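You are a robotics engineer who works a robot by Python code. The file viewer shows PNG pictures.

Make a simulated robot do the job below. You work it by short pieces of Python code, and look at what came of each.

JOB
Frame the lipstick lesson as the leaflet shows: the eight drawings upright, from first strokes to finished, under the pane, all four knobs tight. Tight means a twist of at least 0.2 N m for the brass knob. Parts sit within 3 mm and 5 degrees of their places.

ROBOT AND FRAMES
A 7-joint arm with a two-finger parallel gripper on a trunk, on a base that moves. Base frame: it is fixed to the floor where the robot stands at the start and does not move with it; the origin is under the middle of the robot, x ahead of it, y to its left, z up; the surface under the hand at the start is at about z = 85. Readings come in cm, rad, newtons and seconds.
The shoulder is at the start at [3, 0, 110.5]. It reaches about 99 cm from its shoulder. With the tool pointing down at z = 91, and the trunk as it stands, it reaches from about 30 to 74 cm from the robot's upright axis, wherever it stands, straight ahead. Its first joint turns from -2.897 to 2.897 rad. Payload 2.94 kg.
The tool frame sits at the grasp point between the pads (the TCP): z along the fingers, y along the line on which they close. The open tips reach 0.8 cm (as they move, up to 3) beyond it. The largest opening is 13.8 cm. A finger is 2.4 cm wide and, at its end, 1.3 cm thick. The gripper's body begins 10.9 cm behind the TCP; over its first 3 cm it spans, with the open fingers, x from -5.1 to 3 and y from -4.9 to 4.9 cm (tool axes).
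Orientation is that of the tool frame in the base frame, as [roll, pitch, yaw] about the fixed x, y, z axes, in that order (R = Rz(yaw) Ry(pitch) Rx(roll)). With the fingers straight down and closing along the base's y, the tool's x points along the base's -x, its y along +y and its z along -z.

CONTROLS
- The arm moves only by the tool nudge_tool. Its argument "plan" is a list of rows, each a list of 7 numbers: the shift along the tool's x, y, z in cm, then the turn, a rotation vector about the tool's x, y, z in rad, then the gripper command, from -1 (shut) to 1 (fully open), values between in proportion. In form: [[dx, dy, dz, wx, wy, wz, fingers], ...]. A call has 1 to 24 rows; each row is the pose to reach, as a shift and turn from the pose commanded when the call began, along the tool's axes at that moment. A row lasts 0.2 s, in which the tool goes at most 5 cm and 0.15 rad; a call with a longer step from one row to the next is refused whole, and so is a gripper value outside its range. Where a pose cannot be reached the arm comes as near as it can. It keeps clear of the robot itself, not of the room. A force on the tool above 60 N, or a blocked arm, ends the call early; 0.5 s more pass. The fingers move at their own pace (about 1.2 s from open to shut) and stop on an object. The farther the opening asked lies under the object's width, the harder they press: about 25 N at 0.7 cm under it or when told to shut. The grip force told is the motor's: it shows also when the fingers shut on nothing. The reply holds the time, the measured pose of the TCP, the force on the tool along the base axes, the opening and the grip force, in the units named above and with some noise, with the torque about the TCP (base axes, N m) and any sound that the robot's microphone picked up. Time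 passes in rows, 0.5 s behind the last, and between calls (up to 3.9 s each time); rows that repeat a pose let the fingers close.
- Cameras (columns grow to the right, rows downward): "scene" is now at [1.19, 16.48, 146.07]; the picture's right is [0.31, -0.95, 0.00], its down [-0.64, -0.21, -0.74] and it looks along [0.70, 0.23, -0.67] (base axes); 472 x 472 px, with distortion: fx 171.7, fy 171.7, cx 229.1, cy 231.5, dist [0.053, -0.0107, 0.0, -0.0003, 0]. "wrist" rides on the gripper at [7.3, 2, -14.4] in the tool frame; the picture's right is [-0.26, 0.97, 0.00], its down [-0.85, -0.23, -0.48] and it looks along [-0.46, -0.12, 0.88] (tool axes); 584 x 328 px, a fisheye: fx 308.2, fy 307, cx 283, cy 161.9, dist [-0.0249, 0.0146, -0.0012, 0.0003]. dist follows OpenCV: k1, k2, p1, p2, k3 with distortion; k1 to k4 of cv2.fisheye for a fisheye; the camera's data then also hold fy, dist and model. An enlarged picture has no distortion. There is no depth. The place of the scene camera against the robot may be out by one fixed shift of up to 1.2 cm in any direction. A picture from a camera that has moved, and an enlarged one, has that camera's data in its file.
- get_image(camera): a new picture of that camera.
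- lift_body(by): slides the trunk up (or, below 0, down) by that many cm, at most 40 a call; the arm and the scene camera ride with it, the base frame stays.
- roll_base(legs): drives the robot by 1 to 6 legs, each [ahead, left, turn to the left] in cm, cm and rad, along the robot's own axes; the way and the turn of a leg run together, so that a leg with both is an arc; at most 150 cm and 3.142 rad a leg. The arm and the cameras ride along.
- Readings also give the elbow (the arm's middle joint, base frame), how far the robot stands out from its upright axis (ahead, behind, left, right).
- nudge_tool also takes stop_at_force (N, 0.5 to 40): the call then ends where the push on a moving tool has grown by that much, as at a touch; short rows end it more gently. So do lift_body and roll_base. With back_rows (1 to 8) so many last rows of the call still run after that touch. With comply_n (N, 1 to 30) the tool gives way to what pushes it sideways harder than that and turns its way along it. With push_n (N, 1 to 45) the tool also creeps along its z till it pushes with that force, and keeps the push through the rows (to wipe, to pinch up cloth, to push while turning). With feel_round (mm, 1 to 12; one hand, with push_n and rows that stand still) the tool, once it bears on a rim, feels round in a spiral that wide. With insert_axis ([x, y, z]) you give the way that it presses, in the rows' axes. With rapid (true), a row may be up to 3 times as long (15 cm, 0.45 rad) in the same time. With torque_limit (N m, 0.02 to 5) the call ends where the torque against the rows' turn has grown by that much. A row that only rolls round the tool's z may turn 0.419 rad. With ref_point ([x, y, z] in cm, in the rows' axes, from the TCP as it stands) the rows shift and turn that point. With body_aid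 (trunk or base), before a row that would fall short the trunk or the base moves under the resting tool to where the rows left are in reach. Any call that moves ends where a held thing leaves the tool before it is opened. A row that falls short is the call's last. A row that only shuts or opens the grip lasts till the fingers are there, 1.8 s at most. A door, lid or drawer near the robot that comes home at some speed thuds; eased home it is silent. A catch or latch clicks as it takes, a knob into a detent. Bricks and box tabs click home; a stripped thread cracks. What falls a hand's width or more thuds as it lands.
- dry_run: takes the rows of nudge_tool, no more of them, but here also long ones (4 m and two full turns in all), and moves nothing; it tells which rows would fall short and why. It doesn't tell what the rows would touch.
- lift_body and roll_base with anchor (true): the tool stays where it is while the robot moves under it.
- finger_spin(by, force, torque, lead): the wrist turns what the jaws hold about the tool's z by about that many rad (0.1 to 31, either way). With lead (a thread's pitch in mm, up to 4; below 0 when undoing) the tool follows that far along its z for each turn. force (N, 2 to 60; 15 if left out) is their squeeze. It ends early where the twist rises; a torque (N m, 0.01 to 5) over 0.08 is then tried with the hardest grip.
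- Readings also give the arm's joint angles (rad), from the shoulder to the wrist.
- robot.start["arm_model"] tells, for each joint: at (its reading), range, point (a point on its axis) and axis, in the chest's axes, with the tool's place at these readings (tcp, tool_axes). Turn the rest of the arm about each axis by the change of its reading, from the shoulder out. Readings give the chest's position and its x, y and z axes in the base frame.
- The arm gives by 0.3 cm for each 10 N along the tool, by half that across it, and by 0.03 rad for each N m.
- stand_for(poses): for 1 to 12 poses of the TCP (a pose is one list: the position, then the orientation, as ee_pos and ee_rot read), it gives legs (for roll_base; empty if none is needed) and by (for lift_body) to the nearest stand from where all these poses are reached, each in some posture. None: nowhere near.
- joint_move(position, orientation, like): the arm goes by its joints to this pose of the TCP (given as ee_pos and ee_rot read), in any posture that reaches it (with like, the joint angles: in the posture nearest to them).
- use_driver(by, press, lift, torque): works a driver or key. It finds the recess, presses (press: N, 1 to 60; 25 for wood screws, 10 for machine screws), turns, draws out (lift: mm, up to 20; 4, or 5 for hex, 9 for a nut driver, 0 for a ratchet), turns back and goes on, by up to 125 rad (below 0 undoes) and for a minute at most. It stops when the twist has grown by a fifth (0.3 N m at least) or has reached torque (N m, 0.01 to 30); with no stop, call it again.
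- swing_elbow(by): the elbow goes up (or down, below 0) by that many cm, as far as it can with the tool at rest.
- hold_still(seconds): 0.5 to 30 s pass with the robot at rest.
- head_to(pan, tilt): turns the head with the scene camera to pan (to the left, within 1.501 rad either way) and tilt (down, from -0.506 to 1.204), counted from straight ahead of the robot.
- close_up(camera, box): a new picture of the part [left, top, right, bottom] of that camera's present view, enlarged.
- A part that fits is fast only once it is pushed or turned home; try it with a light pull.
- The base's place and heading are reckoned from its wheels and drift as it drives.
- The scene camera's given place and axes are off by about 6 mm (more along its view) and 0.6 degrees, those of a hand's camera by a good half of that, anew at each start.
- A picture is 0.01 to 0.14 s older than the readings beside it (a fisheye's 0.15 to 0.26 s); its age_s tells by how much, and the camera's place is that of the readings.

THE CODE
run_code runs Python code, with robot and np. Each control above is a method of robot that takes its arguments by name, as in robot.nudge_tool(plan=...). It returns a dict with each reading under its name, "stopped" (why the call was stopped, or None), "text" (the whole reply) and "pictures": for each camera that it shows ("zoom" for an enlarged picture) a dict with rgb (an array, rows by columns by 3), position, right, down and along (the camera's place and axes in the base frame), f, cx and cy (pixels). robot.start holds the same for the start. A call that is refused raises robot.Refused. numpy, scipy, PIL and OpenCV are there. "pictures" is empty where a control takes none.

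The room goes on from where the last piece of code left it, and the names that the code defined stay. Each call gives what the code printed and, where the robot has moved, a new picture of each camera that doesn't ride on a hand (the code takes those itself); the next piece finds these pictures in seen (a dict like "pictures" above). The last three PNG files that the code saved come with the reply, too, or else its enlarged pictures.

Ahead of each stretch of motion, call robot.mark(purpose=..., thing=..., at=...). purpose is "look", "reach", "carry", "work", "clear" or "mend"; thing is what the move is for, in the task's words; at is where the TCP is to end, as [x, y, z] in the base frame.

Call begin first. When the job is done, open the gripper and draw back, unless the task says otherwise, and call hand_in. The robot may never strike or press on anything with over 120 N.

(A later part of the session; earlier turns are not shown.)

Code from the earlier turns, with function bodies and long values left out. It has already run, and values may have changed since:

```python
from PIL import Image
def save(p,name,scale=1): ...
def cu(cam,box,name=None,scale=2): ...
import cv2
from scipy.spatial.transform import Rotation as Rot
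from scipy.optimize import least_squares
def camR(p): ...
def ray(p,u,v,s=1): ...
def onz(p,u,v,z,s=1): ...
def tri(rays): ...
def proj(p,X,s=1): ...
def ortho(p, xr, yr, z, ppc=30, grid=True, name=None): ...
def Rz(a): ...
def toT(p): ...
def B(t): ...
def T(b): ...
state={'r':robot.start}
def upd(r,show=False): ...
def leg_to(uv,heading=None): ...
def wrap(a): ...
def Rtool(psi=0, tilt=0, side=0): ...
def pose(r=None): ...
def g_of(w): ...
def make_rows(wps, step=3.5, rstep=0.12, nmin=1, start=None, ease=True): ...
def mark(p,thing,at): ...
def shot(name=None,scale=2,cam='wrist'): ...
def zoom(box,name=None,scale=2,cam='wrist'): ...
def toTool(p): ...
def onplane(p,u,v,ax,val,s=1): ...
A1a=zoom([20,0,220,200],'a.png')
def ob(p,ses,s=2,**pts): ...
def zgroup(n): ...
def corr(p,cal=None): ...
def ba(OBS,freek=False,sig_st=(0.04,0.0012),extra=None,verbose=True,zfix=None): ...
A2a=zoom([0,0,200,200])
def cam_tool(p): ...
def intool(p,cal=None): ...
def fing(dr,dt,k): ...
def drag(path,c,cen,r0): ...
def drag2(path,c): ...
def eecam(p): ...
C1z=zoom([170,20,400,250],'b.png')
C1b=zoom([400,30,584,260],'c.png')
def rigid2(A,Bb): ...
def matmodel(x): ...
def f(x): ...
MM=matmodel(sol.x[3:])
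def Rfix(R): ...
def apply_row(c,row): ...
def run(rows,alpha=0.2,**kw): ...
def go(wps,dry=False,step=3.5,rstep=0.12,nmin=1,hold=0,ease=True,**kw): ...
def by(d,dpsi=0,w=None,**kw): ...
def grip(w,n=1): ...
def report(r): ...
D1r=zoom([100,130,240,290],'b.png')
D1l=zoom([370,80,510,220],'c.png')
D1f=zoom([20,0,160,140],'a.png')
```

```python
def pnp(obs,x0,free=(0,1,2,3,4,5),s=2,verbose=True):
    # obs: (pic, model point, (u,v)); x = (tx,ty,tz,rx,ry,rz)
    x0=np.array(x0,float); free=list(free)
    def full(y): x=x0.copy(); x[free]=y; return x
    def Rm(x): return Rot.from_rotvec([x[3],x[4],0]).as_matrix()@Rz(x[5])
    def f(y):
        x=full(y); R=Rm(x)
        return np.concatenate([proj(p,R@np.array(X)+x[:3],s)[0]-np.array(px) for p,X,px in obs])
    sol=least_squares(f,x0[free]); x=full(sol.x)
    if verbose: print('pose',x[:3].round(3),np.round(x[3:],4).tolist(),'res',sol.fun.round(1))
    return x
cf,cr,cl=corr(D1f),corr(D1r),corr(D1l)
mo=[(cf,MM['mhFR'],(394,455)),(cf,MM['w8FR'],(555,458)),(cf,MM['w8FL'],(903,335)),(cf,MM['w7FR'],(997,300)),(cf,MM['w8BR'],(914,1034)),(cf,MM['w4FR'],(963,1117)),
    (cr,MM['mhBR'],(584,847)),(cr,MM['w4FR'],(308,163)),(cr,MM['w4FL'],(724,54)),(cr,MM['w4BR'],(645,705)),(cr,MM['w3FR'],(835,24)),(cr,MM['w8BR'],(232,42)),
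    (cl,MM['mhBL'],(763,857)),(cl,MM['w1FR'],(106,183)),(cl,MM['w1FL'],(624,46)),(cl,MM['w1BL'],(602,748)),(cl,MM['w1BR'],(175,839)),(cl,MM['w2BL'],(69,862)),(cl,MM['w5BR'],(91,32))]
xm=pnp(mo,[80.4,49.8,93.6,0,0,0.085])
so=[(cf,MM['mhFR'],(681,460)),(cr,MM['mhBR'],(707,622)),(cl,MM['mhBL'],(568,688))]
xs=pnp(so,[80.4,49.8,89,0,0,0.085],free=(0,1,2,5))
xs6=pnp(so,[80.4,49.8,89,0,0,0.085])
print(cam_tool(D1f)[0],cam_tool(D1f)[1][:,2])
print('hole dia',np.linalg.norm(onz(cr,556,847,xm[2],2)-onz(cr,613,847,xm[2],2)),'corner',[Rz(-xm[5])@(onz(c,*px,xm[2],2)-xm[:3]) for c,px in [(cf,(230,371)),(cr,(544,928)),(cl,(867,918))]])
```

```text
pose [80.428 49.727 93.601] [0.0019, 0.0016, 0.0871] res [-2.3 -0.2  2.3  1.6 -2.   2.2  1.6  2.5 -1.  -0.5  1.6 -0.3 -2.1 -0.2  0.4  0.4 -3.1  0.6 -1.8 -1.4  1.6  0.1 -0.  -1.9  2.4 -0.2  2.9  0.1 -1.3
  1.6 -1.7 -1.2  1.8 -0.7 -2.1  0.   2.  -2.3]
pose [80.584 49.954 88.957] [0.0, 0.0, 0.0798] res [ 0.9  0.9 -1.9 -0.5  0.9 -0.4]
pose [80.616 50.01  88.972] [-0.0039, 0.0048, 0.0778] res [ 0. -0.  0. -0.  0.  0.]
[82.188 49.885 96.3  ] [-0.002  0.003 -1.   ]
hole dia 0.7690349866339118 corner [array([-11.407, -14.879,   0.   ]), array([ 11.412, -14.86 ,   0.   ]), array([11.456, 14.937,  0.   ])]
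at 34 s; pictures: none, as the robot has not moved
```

```python
r=by((0.16,0.21,-3.8),dpsi=-0.0073,step=1.5,hold=1)
D2=shot(); D2r=zoom([100,130,240,290],'b.png'); D2l=zoom([370,80,510,220],'c.png'); D2f=zoom([20,0,160,140],'a.png')
print(cam_tool(D2f)[0]-cam_tool(D1f)[0],Rot.from_matrix(cam_tool(D2f)[1]@cam_tool(D1f)[1].T).as_rotvec().round(4).tolist())
```

```text
t 35.3 T [82.21 50.09 92.63] psi 0.0796 z [ 0.002  0.002 -1.   ] F [-0.2  0.3 -0.1] M [-0.02 -0.02 -0.01] open 1.26 gf 24.9 ch 110.35 q [-0.28, 0.84, -0.04, 1.18, 0.03, 1.12, 0.17] 
[-0.032  0.071 -3.693] [-0.0017, -0.006, -0.0075]
at 35 s; pictures: scene, b.png, c.png, a.png
```

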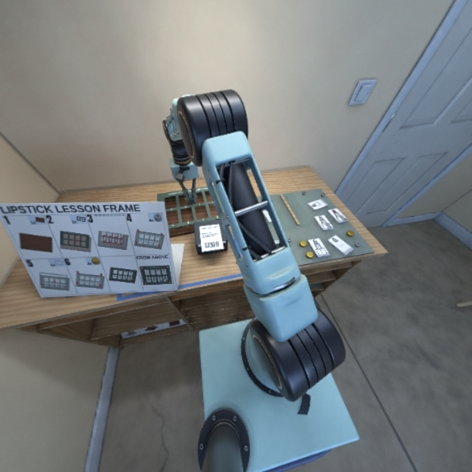

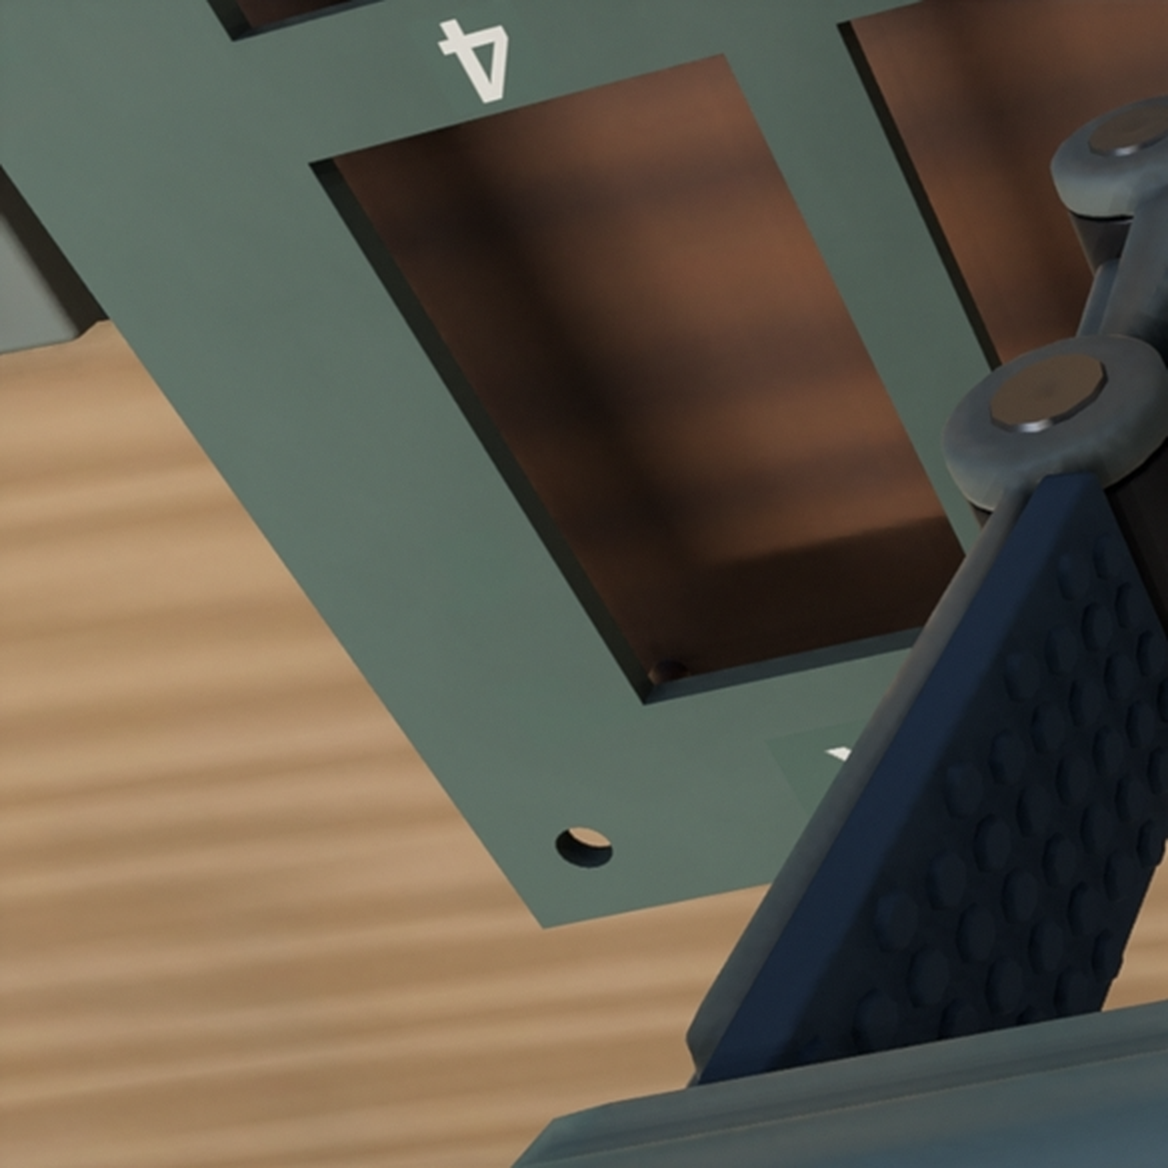

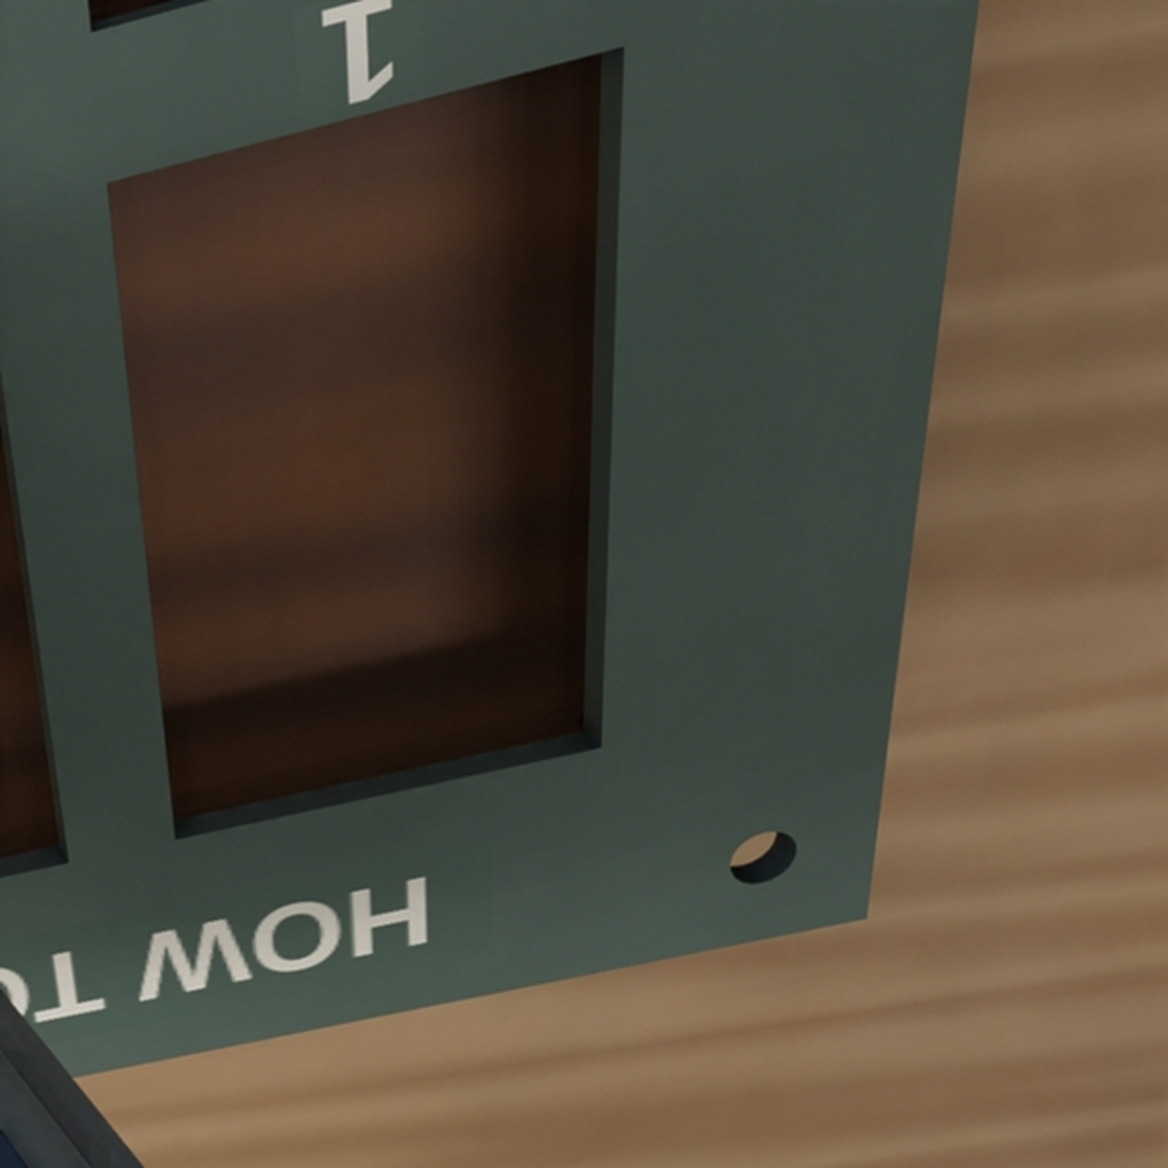

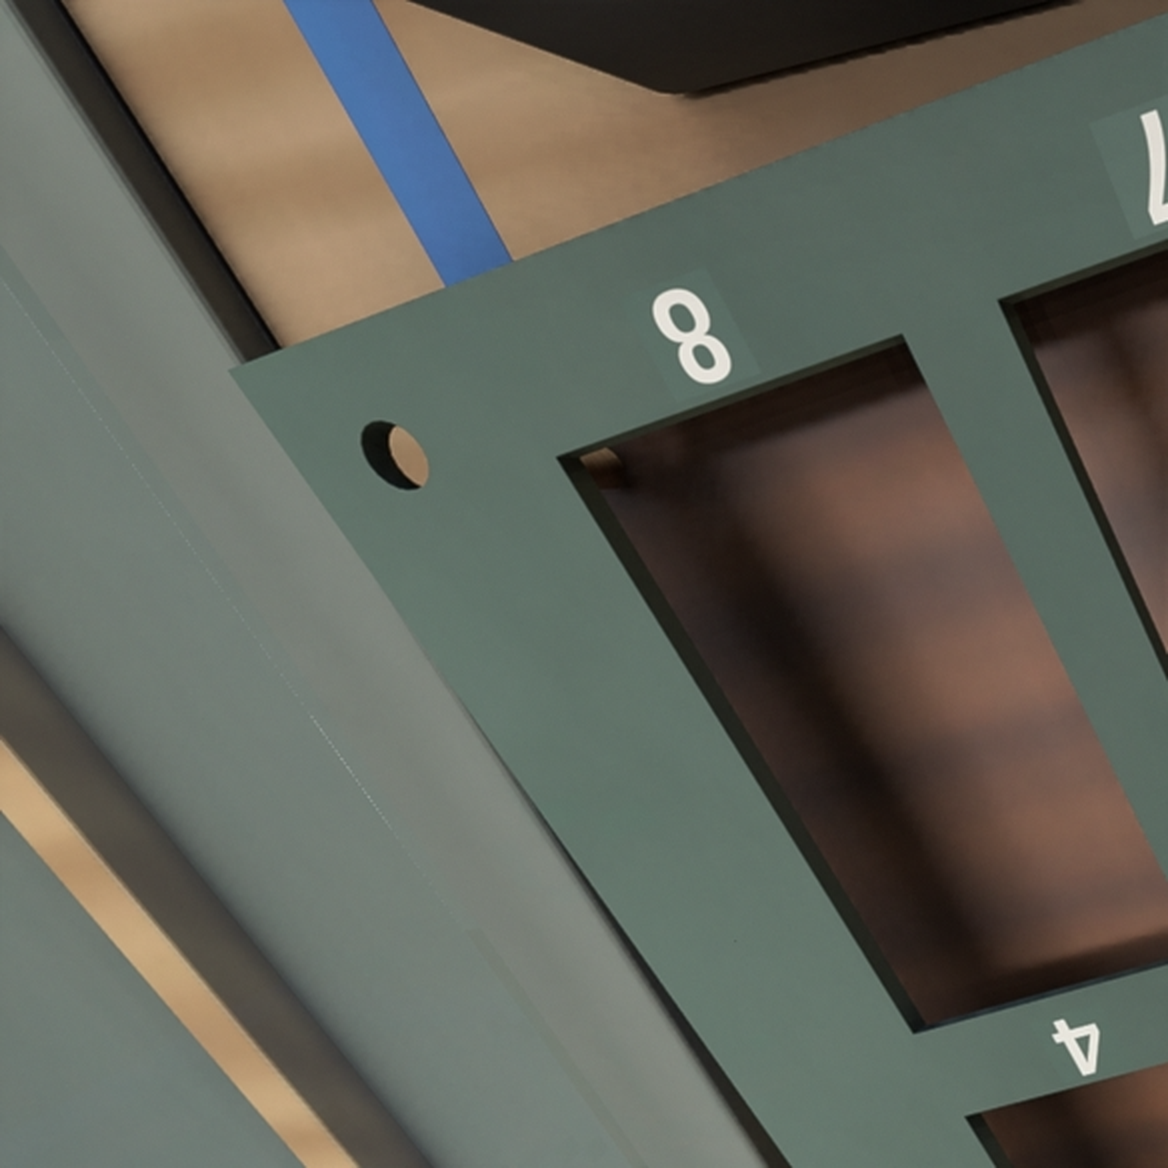

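```python
cf2,cr2=corr(D2f),corr(D2r)
zb=xs[2]-2.66
print('FR',onz(cf,808,466,zb,2),onz(cf2,623,472,zb,2),'BR',onz(cr,760,507,zb,2),onz(cr2,668,659,zb,2))
xm2=pnp([({id(cf):cf2,id(cr):cr2,id(cl):corr(D2l)}[id(p)],X,px) for p,X,px in mo],[80.4,49.8,90,0,0,0.085],verbose=False);print(xm2,xs)
def overlay(p,pts,name,s=2,gain=1,circ=None,col=(255,0,0),crop=None):
    im=np.clip(np.array(Image.fromarray(p['rgb']).resize((p['rgb'].shape[1]*s,p['rgb'].shape[0]*s),Image.BICUBIC)).astype(float)*gain,0,255).astype(np.uint8).copy()
    for X in pts:
        for u,v in proj(p,X,s):
            if abs(u)<1e4 and abs(v)<1e4: cv2.circle(im,(int(round(u*16)),int(round(v*16))),16,col,-1,cv2.LINE_AA,4)
    if crop: im=im[crop[1]:crop[3],crop[0]:crop[2]]
    Image.fromarray(im).save(name); return im
def circle(c,r,n=24): a=np.linspace(0,2*np.pi,n,endpoint=False); return np.array(c)+np.c_[r*np.cos(a),r*np.sin(a),0*a]
st={k:Rz(xs[5])@MM['mh'+k]+xs[:3] for k in ('FR','BR','BL','FL')}
pts=[circle(v-[0,0,2.66],0.28) for v in st.values()]+[circle(v,0.17) for v in st.values()]
ims=[overlay(cf,pts,'x.png',4,2,crop=(1300,800,1700,1050)),overlay(cf2,pts,'x.png',4,3,crop=(1000,800,1400,1050)),overlay(cr,pts,'x.png',4,2,crop=(1300,950,1700,1300)),overlay(cr2,pts,'x.png',4,4,crop=(1150,1150,1550,1500))]
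Image.fromarray(np.vstack([np.hstack(ims[:2]),np.hstack(ims[2:])])).save('x.png')
```

```text
FR [71.641 35.822 86.297] [71.573 35.463 86.297] BR [91.605 37.282 86.297] [91.579 36.919 86.297]
[80.41  49.807 89.898  0.    -0.004  0.08 ] [80.584 49.954 88.957  0.     0.     0.08 ]
at 35 s; pictures: x.png
```

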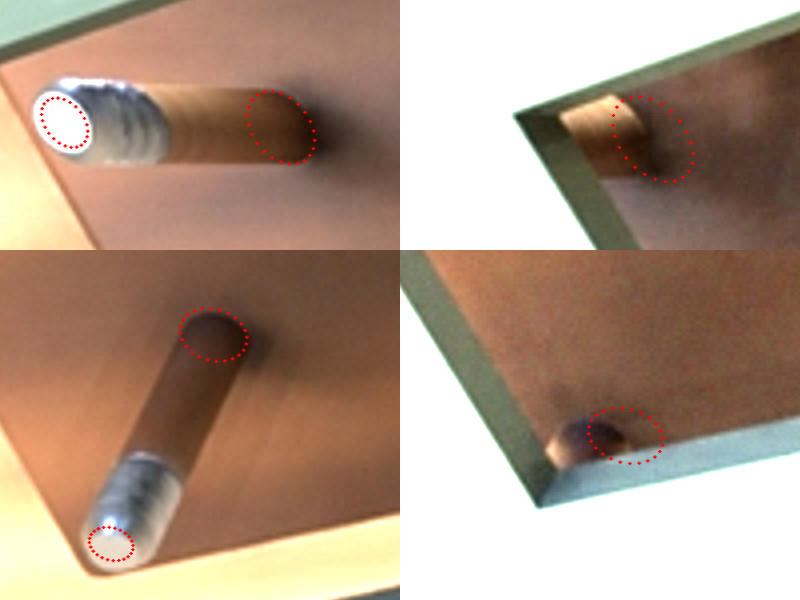

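```python
r=by((0.11,-0.19,-0.25),hold=2)
D3r=zoom([100,130,240,290]); D3f=zoom([20,0,160,140])
cf3,cr3=corr(D3f),corr(D3r)
xm3=pnp([({id(cf):cf3,id(cr):cr3,id(cl):corr(dict(D2l,**{k:D3f[k] for k in('position','right','down','along')}))}[id(p)],X,px) for p,X,px in mo],[80.4,49.8,90,0,0,0.085],verbose=False);print(xm3)
hs={k:Rz(xm3[5])@MM['mh'+k]+xm3[:3] for k in ('FR','BR','BL','FL')}
pts=[circle([v[0],v[1],zb],0.28) for v in hs.values()]
ims=[overlay(cf3,pts,'x.png',6,3,crop=(1550,1200,2050,1600)),overlay(cr3,pts,'x.png',6,4,crop=(1750,1800,2250,2200))]
Image.fromarray(np.hstack(ims)).save('x.png')
```

```text
t 36.0 T [82.32 50.01 92.21] psi 0.0786 z [ 0.003  0.001 -1.   ] F [-0.5 -0.3 -1.1] M [ 0.02 -0.01  0.02] open 1.26 gf 25.5 ch 110.35 q [-0.27, 0.85, -0.04, 1.18, 0.03, 1.12, 0.16] 
   > mean force: [0.39, -0.31, -1.42]
[80.72  49.803 89.5    0.003 -0.004  0.08 ]
at 36 s; pictures: scene, x.png
```

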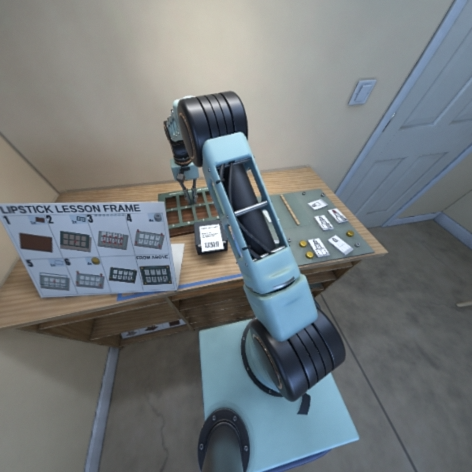

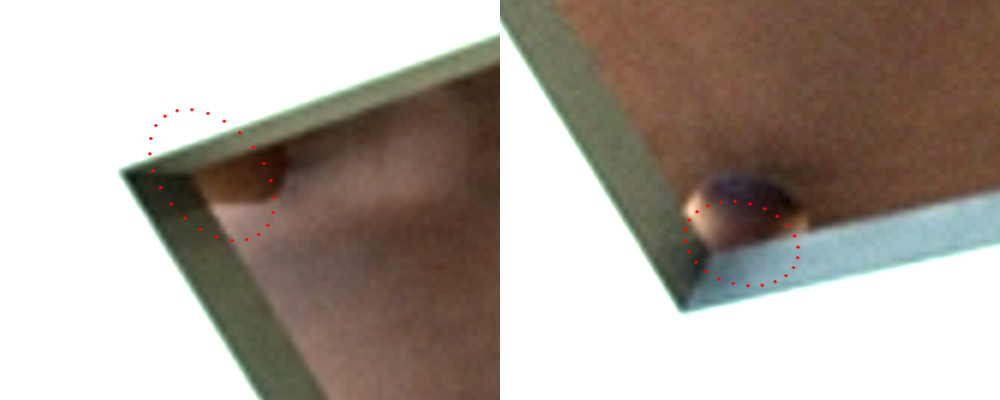

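```python
def fitcirc(p,pxs,z,r,s,off=(0,0)):
    P=np.array([onz(p,u+off[0],v+off[1],z,s)[:2] for u,v in pxs])
    sol=least_squares(lambda c:np.linalg.norm(P-c,axis=1)-r,P.mean(0)+0.01); return sol.x,P
for z in (zb-0.1,zb,zb+0.1):
    P=np.array([onz(cf3,u+1550,v+1200,z,6) for u,v in [(268,203),(285,185),(288,165),(283,148)]]); 
    s1=least_squares(lambda c:np.linalg.norm(P[:,:2]-c,axis=1)-0.275,hs['FR'][:2]+[-0.15,0]).x
    P=np.array([onz(cr3,u-500+1750,v+1800,z,6) for u,v in [(712,184),(745,174),(775,183),(797,202),(807,222)]])
    s2=least_squares(lambda c:np.linalg.norm(P[:,:2]-c,axis=1)-0.275,hs['BR'][:2]+[-0.15,0]).x
    print(z,s1-hs['FR'][:2],s2-hs['BR'][:2],np.linalg.norm(s1-s2))
```

```text
86.1970226108832 [-0.124  0.076] [-0.076  0.047] 20.357719224875506
86.29702261088319 [-0.109  0.151] [-0.155  0.113] 20.26318097474272
86.39702261088318 [-0.094  0.225] [-0.234  0.18 ] 20.168642095362735
at 36 s; pictures: none, as the robot has not moved
```

```python
p,R=state['cmd']
r=go([(p+[-0.09,0.07,-0.15],R),(p+[-0.09,0.07,-3.3],R)],step=0.17,ease=False,stop_at_force=2.5)
D4=shot('a.png'); D4r=zoom([100,130,240,290],'b.png'); D4f=zoom([20,0,160,140],'c.png')
```

```text
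t 40.4 T [82.19 49.86 89.38] psi 0.0806 z [-0.002  0.001 -1.   ] F [-1.7 -0.1  0.3] M [ 0.04 -0.1  -0.02] open 1.26 gf 24.9 ch 110.35 q [-0.27, 0.88, -0.04, 1.19, 0.03, 1.07, 0.16] STOP
   > stopped in row 20: the force on the tool changed by as much as was asked; the commanded pose now lies on the row's line, as far along as the tool got
at 40 s; pictures: scene, a.png, b.png, c.png
```

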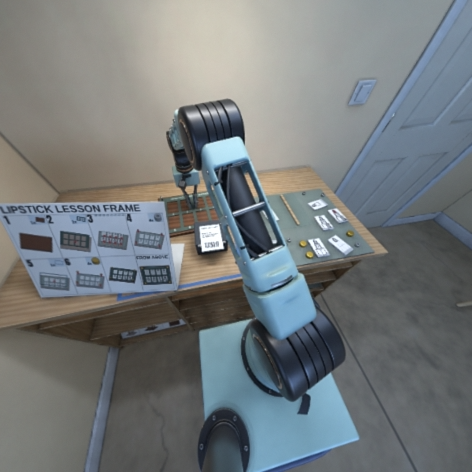

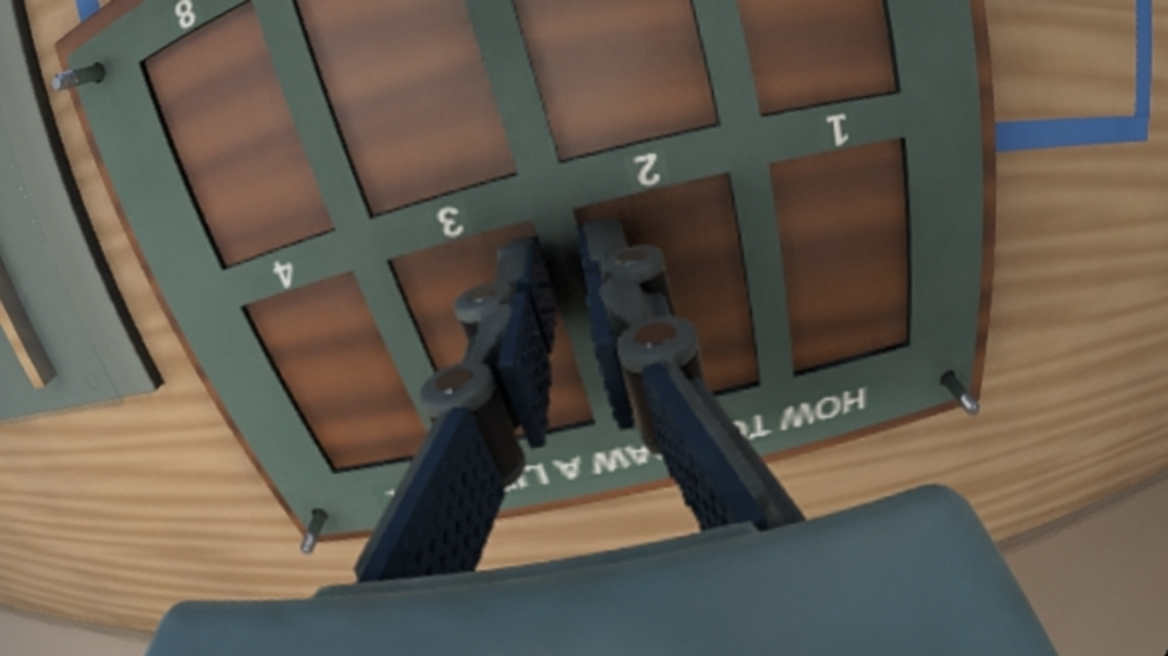

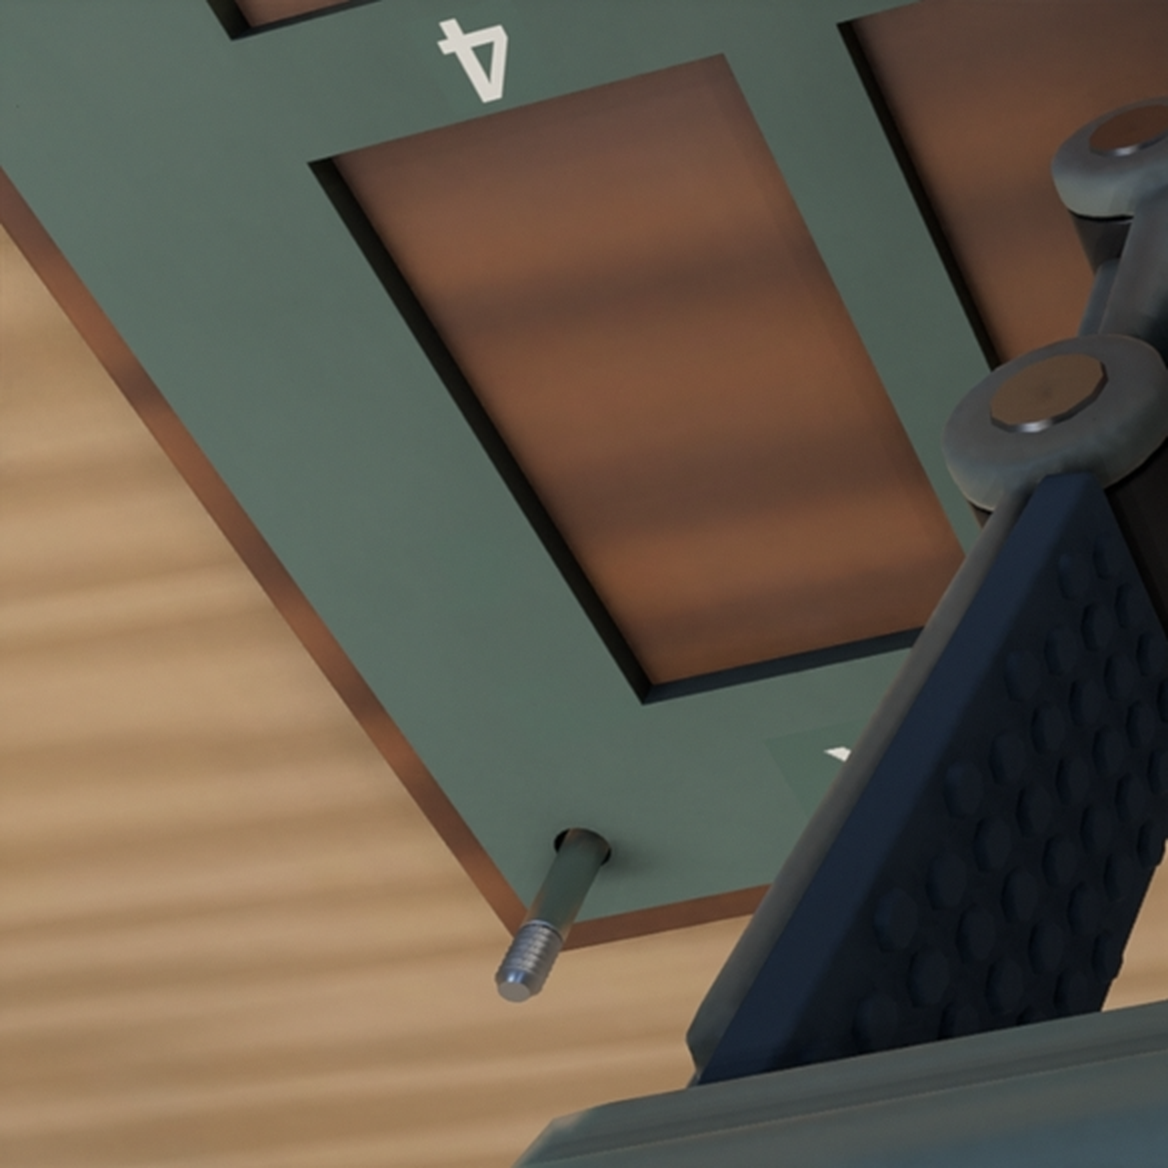

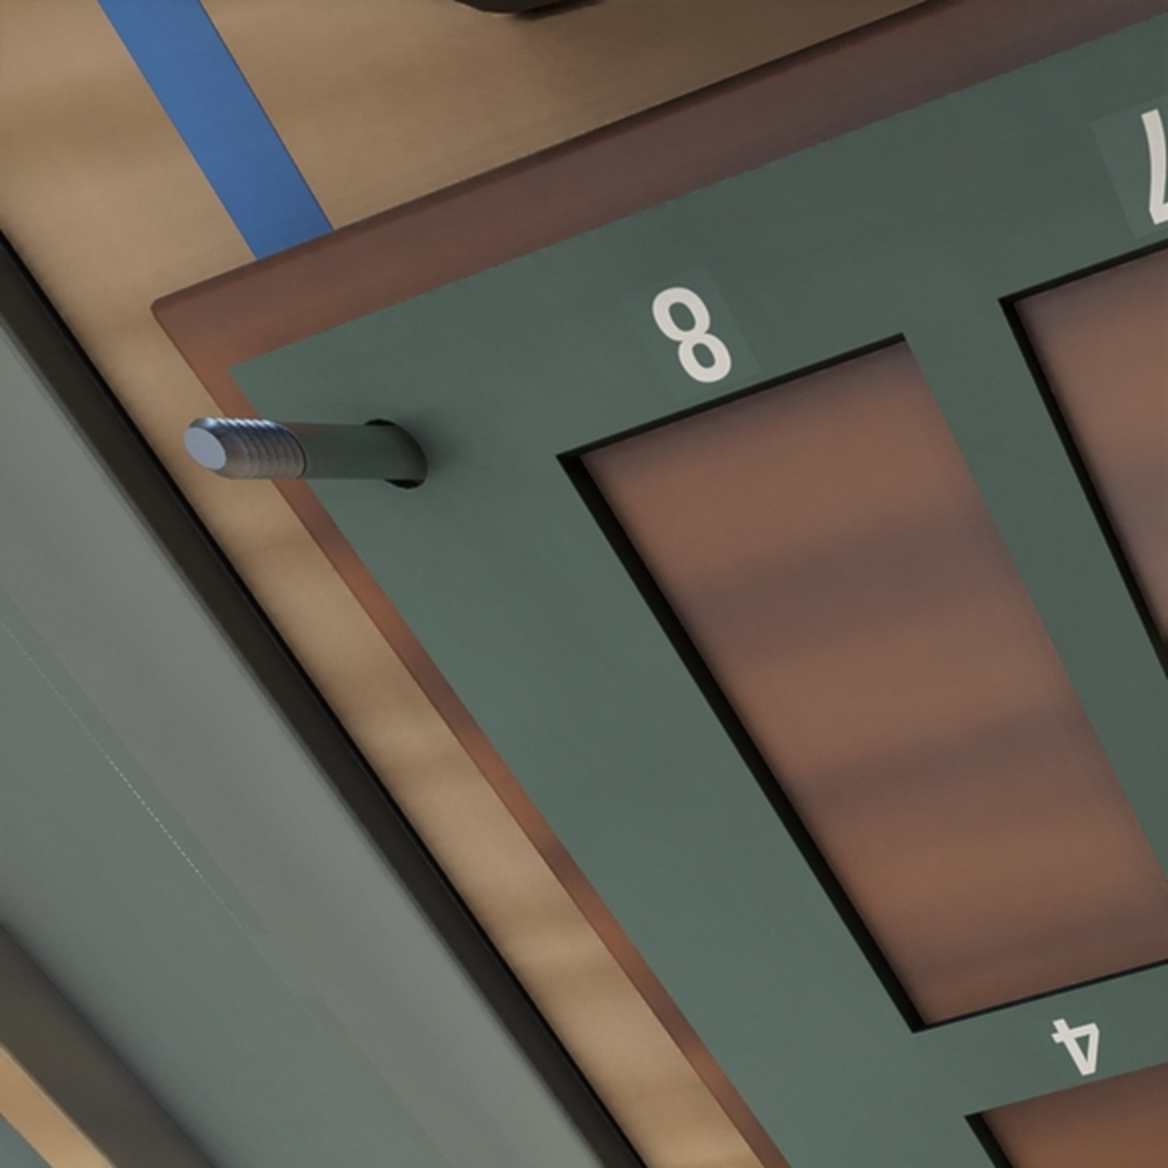

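```python
cf4,cr4=corr(D4f),corr(D4r)
x4=pnp([({id(cf):cf4,id(cr):cr4,id(cl):corr(dict(D2l,**{k:D4f[k] for k in('position','right','down','along')}))}[id(p)],X,px) for p,X,px in mo],[80.4,49.8,87,0,0,0.085],verbose=False);print('mat on board',x4)
c=corr(C1z); c2a=corr(A2a)
card1=[onz(c,*px,86.58,2) for px in [(782,438),(649,55),(420,158)]]; print('card1',card1)
print('card1 corner tri',tri([ray(c,782,438,2),ray(c2a,329,942,2),ray(corr(A1a),668,861,2)]))
print('pane hole BL',tri([ray(c2a,838,1118,2),ray(corr(C1b),104,651,2),ray(corr(A1a),1008,998,2)]), onz(corr(C1b),104,651,87.25,2),onz(c2a,838,1118,87.25,2))
print('pane BL corner',onz(c2a,888,1143,87.25,2),'FL corner',onz(c2a,165,175,87.25,2))
print('strip L back end top',tri([ray(c2a,680,1144,2),ray(c,1046,726,2)]),tri([ray(c2a,712,1136,2),ray(c,1087,717,2)]))
print('strip L front top',tri([ray(c2a,37,377,2),ray(corr(A1a),597,492,2)]),tri([ray(c2a,2,391,2),ray(corr(A1a),571,501,2)]))
cd=corr(D1f)
print('strip back top',onz(cd,577,1144,86.95,2),onz(cd,541,1151,86.95,2),'bottom',[onz(cd,614,1124,z,2) for z in (85.3,85.5,85.7)])
print('card1 corner top',onz(cd,78,821,86.58,2),'bottom',[onz(cd,130,810,z,2) for z in (85.3,85.5,85.7)])
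print('tray corner', onz(corr(D2r),75,338,85.5,2),[onz(corr(D2r),103,321,z,2) for z in (84.8,84.9,85.0)])
s=zoom([265,180,365,280],'a.png',cam='scene')
```

```text
mat on board [80.465 49.742 86.75   0.001  0.002  0.08 ]
card1 [array([74.651, 18.413, 86.58 ]), array([66.864, 17.354, 86.58 ]), array([67.476, 12.671, 86.58 ])]
card1 corner tri (array([74.812, 18.477, 86.426]), [0.119, 0.153, 0.192])
pane hole BL (array([83.259, 28.348, 86.877]), [0.125, 0.195, 0.168]) [82.801 28.124 87.25 ] [83.105 28.567 87.25 ]
pane BL corner [84.305 29.424 87.25 ] FL corner [61.706 29.344 87.25 ]
strip L back end top (array([82.958, 23.099, 86.808]), [0.086, 0.086]) (array([83.009, 24.069, 86.705]), [0.077, 0.077])
strip L front top (array([63.496, 24.79 , 87.579]), [0.019, 0.019]) (array([63.484, 23.849, 87.514]), [0.0, 0.0])
strip back top [82.999 24.376 86.95 ] [83.016 23.478 86.95 ] bottom [array([83.229, 23.744, 85.3  ]), array([83.164, 23.954, 85.5  ]), array([83.099, 24.165, 85.7  ])]
card1 corner top [74.775 18.584 86.58 ] bottom [array([74.773, 18.142, 85.3  ]), array([74.772, 18.395, 85.5  ]), array([74.772, 18.649, 85.7  ])]
tray corner [84.95  30.304 85.5  ] [array([85.083, 30.195, 84.8  ]), array([85.038, 30.288, 84.9  ]), array([84.992, 30.38 , 85.   ])]
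at 40 s; pictures: a.png
```

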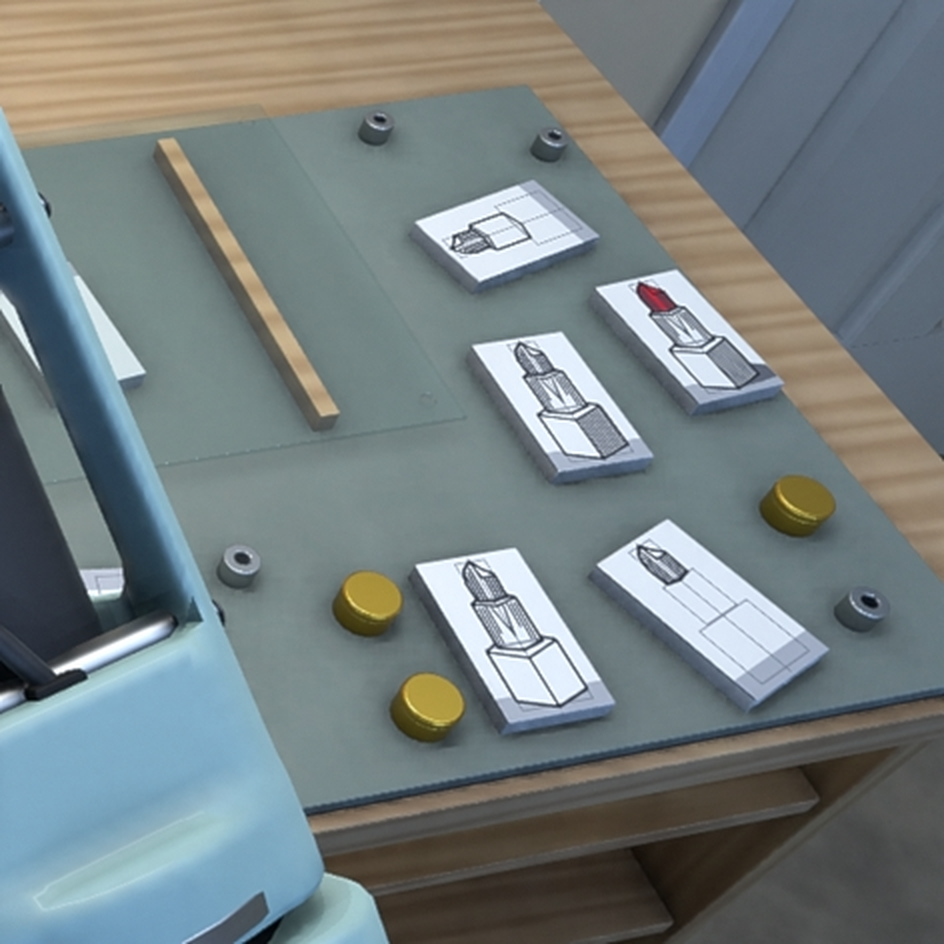

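```python
def ext(w): return 3.0-(7.5-np.sqrt(7.5**2-((w-3.2)/2)**2))
BOARD=np.array([80.47,49.76,86.75,0.080])
mark('clear','mat',(82.2,49.9,93))
r=run([[0,0,-0.05,0,0,0,g_of(2.6)]])
mark('reach','drawing 1',(60,15.1,96))
p,R=state['cmd']
r=go([(p+[0,-0.3,3.5],R,2.6),((77,38,97),Rtool(0.05),4),((62,18,97.5),Rtool(0.012),7),((60,15.1,95),None,7)],hold=1)
E1=shot('a.png'); E1z=zoom([170,0,400,230],'b.png')
```

```text
t 41.0 T [82.35 50.02 89.42] psi 0.0806 z [-0.004  0.001 -1.   ] F [0.  0.  0.6] M [-0.04  0.   -0.02] open 2.64 gf 0.0 ch 110.35 q [-0.27, 0.89, -0.04, 1.19, 0.04, 1.07, 0.16] 
t 44.5 T [60.02 15.21 95.14] psi 0.0146 z [-0.001 -0.004 -1.   ] F [ 0.2 -0.8  0.1] M [ 0.    0.01 -0.05] open 6.94 gf 0.0 ch 110.35 q [0.31, 0.32, -0.18, 2.01, 0.07, 0.82, -0.53]
at 45 s; pictures: scene, a.png, b.png
```

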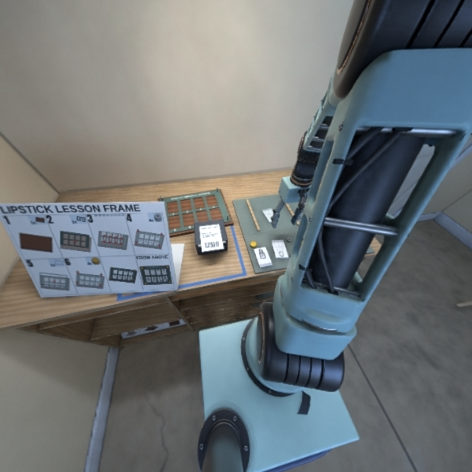

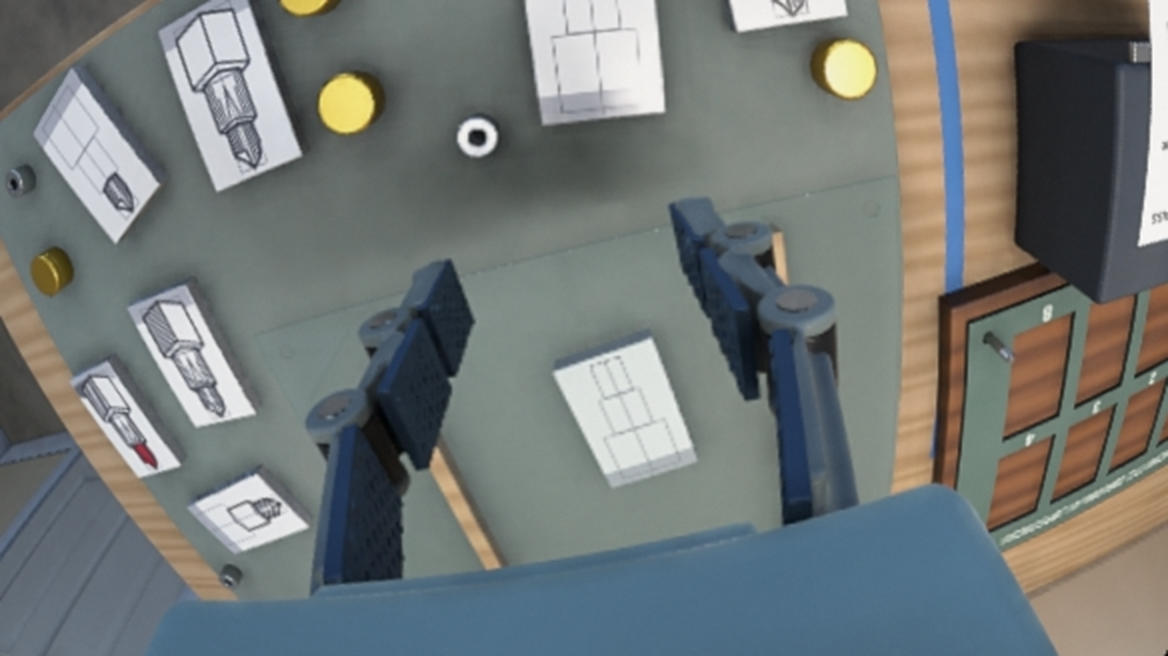

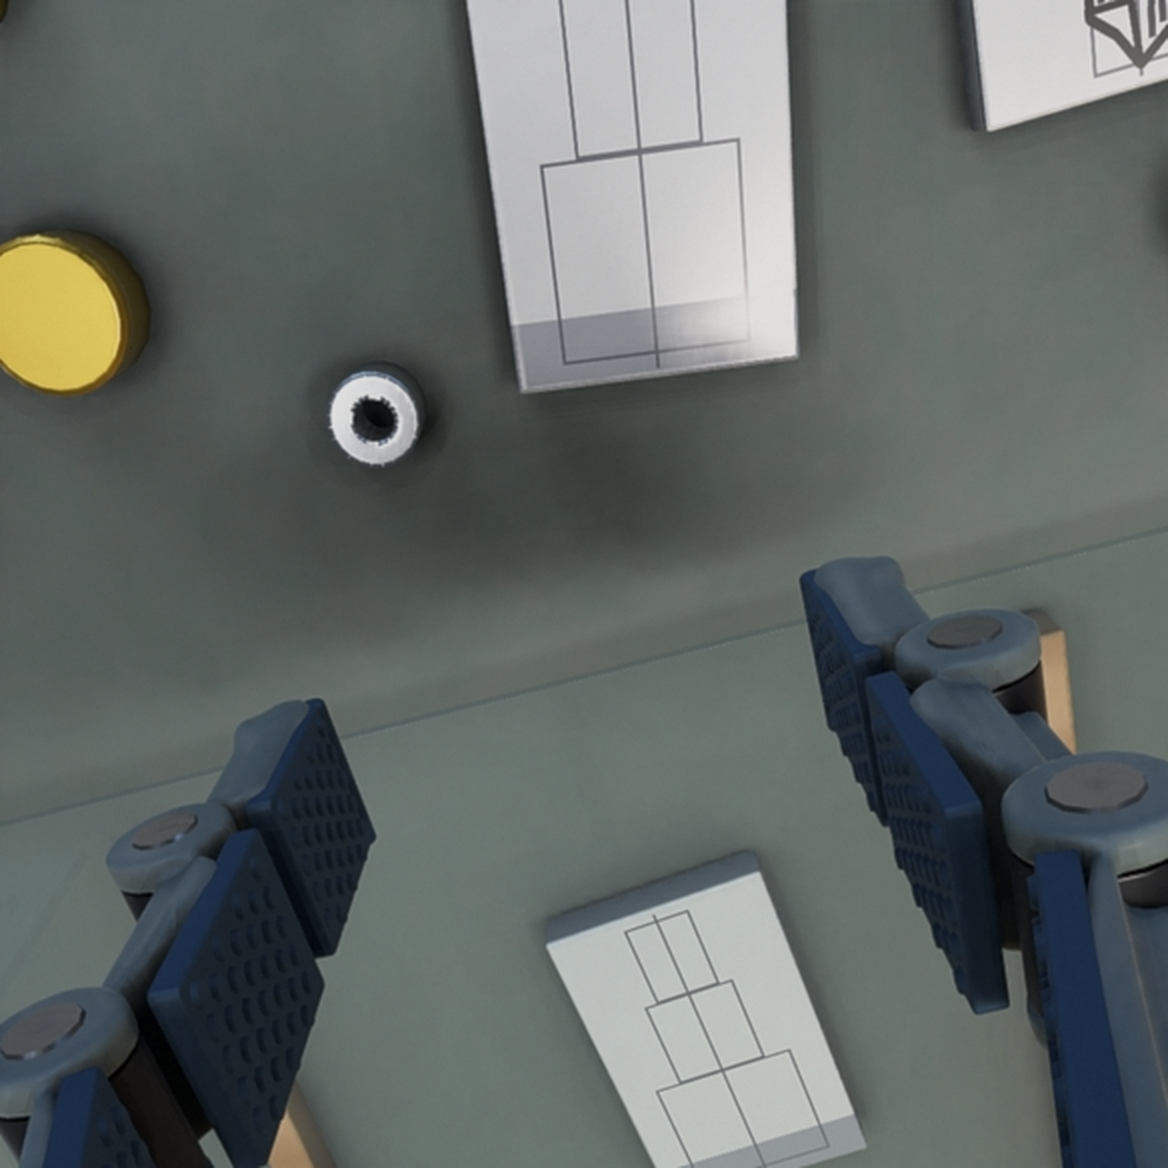

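```python
c=corr(E1z); ce=corr(E1)
print('pane edge',[onz(c,*px,87.3,2) for px in [(350,738),(720,645),(1100,546),(10,824)]])
print('card1',[onz(c,*px,86.6,2) for px in [(546,945),(758,871),(865,1146)]])
print('card2',[onz(c,*px,86.6,2) for px in [(521,392),(798,357)]],'spacer',onz(c,375,418,86.9,2),onz(c,376,465,86.9,2))
it=intool(E1z)
print('tips',[onplane(it,*px,1,y,2) for px,y in [((324,701),-3.47),((376,839),-3.47)]],[onplane(it,*px,2,ext(6.94),2) for px in [(324,701),(376,839),(800,577)]])
print('pane corners',onz(ce,257,336,87.3,2),onz(ce,894,176,87.3,2))
E1a=zoom([0,0,200,200],'a.png'); E1b=zoom([20,120,180,310],'b.png')
```

```text
pane edge [array([61.568, 10.426, 87.3  ]), array([61.477, 17.546, 87.3  ]), array([61.328, 24.344, 87.3  ]), array([61.668,  3.388, 87.3  ])]
card1 [array([67.398, 12.679, 86.6  ]), array([66.726, 17.35 , 86.6  ]), array([74.546, 18.396, 86.6  ])]
card2 [array([56.43 , 15.164, 86.6  ]), array([57.042, 19.845, 86.6  ])] spacer [56.176 12.665 86.9  ] [56.932 12.431 86.9  ]
tips [array([ 1.166, -3.47 ,  2.728]), array([-1.136, -3.47 ,  2.647])] [array([ 1.154, -3.481,  2.763]), array([-1.192, -3.506,  2.763]), array([1.172, 3.494, 2.763])]
pane corners [61.72  -0.341 87.3  ] [61.221 28.997 87.3  ]
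at 45 s; pictures: a.png, b.png
```

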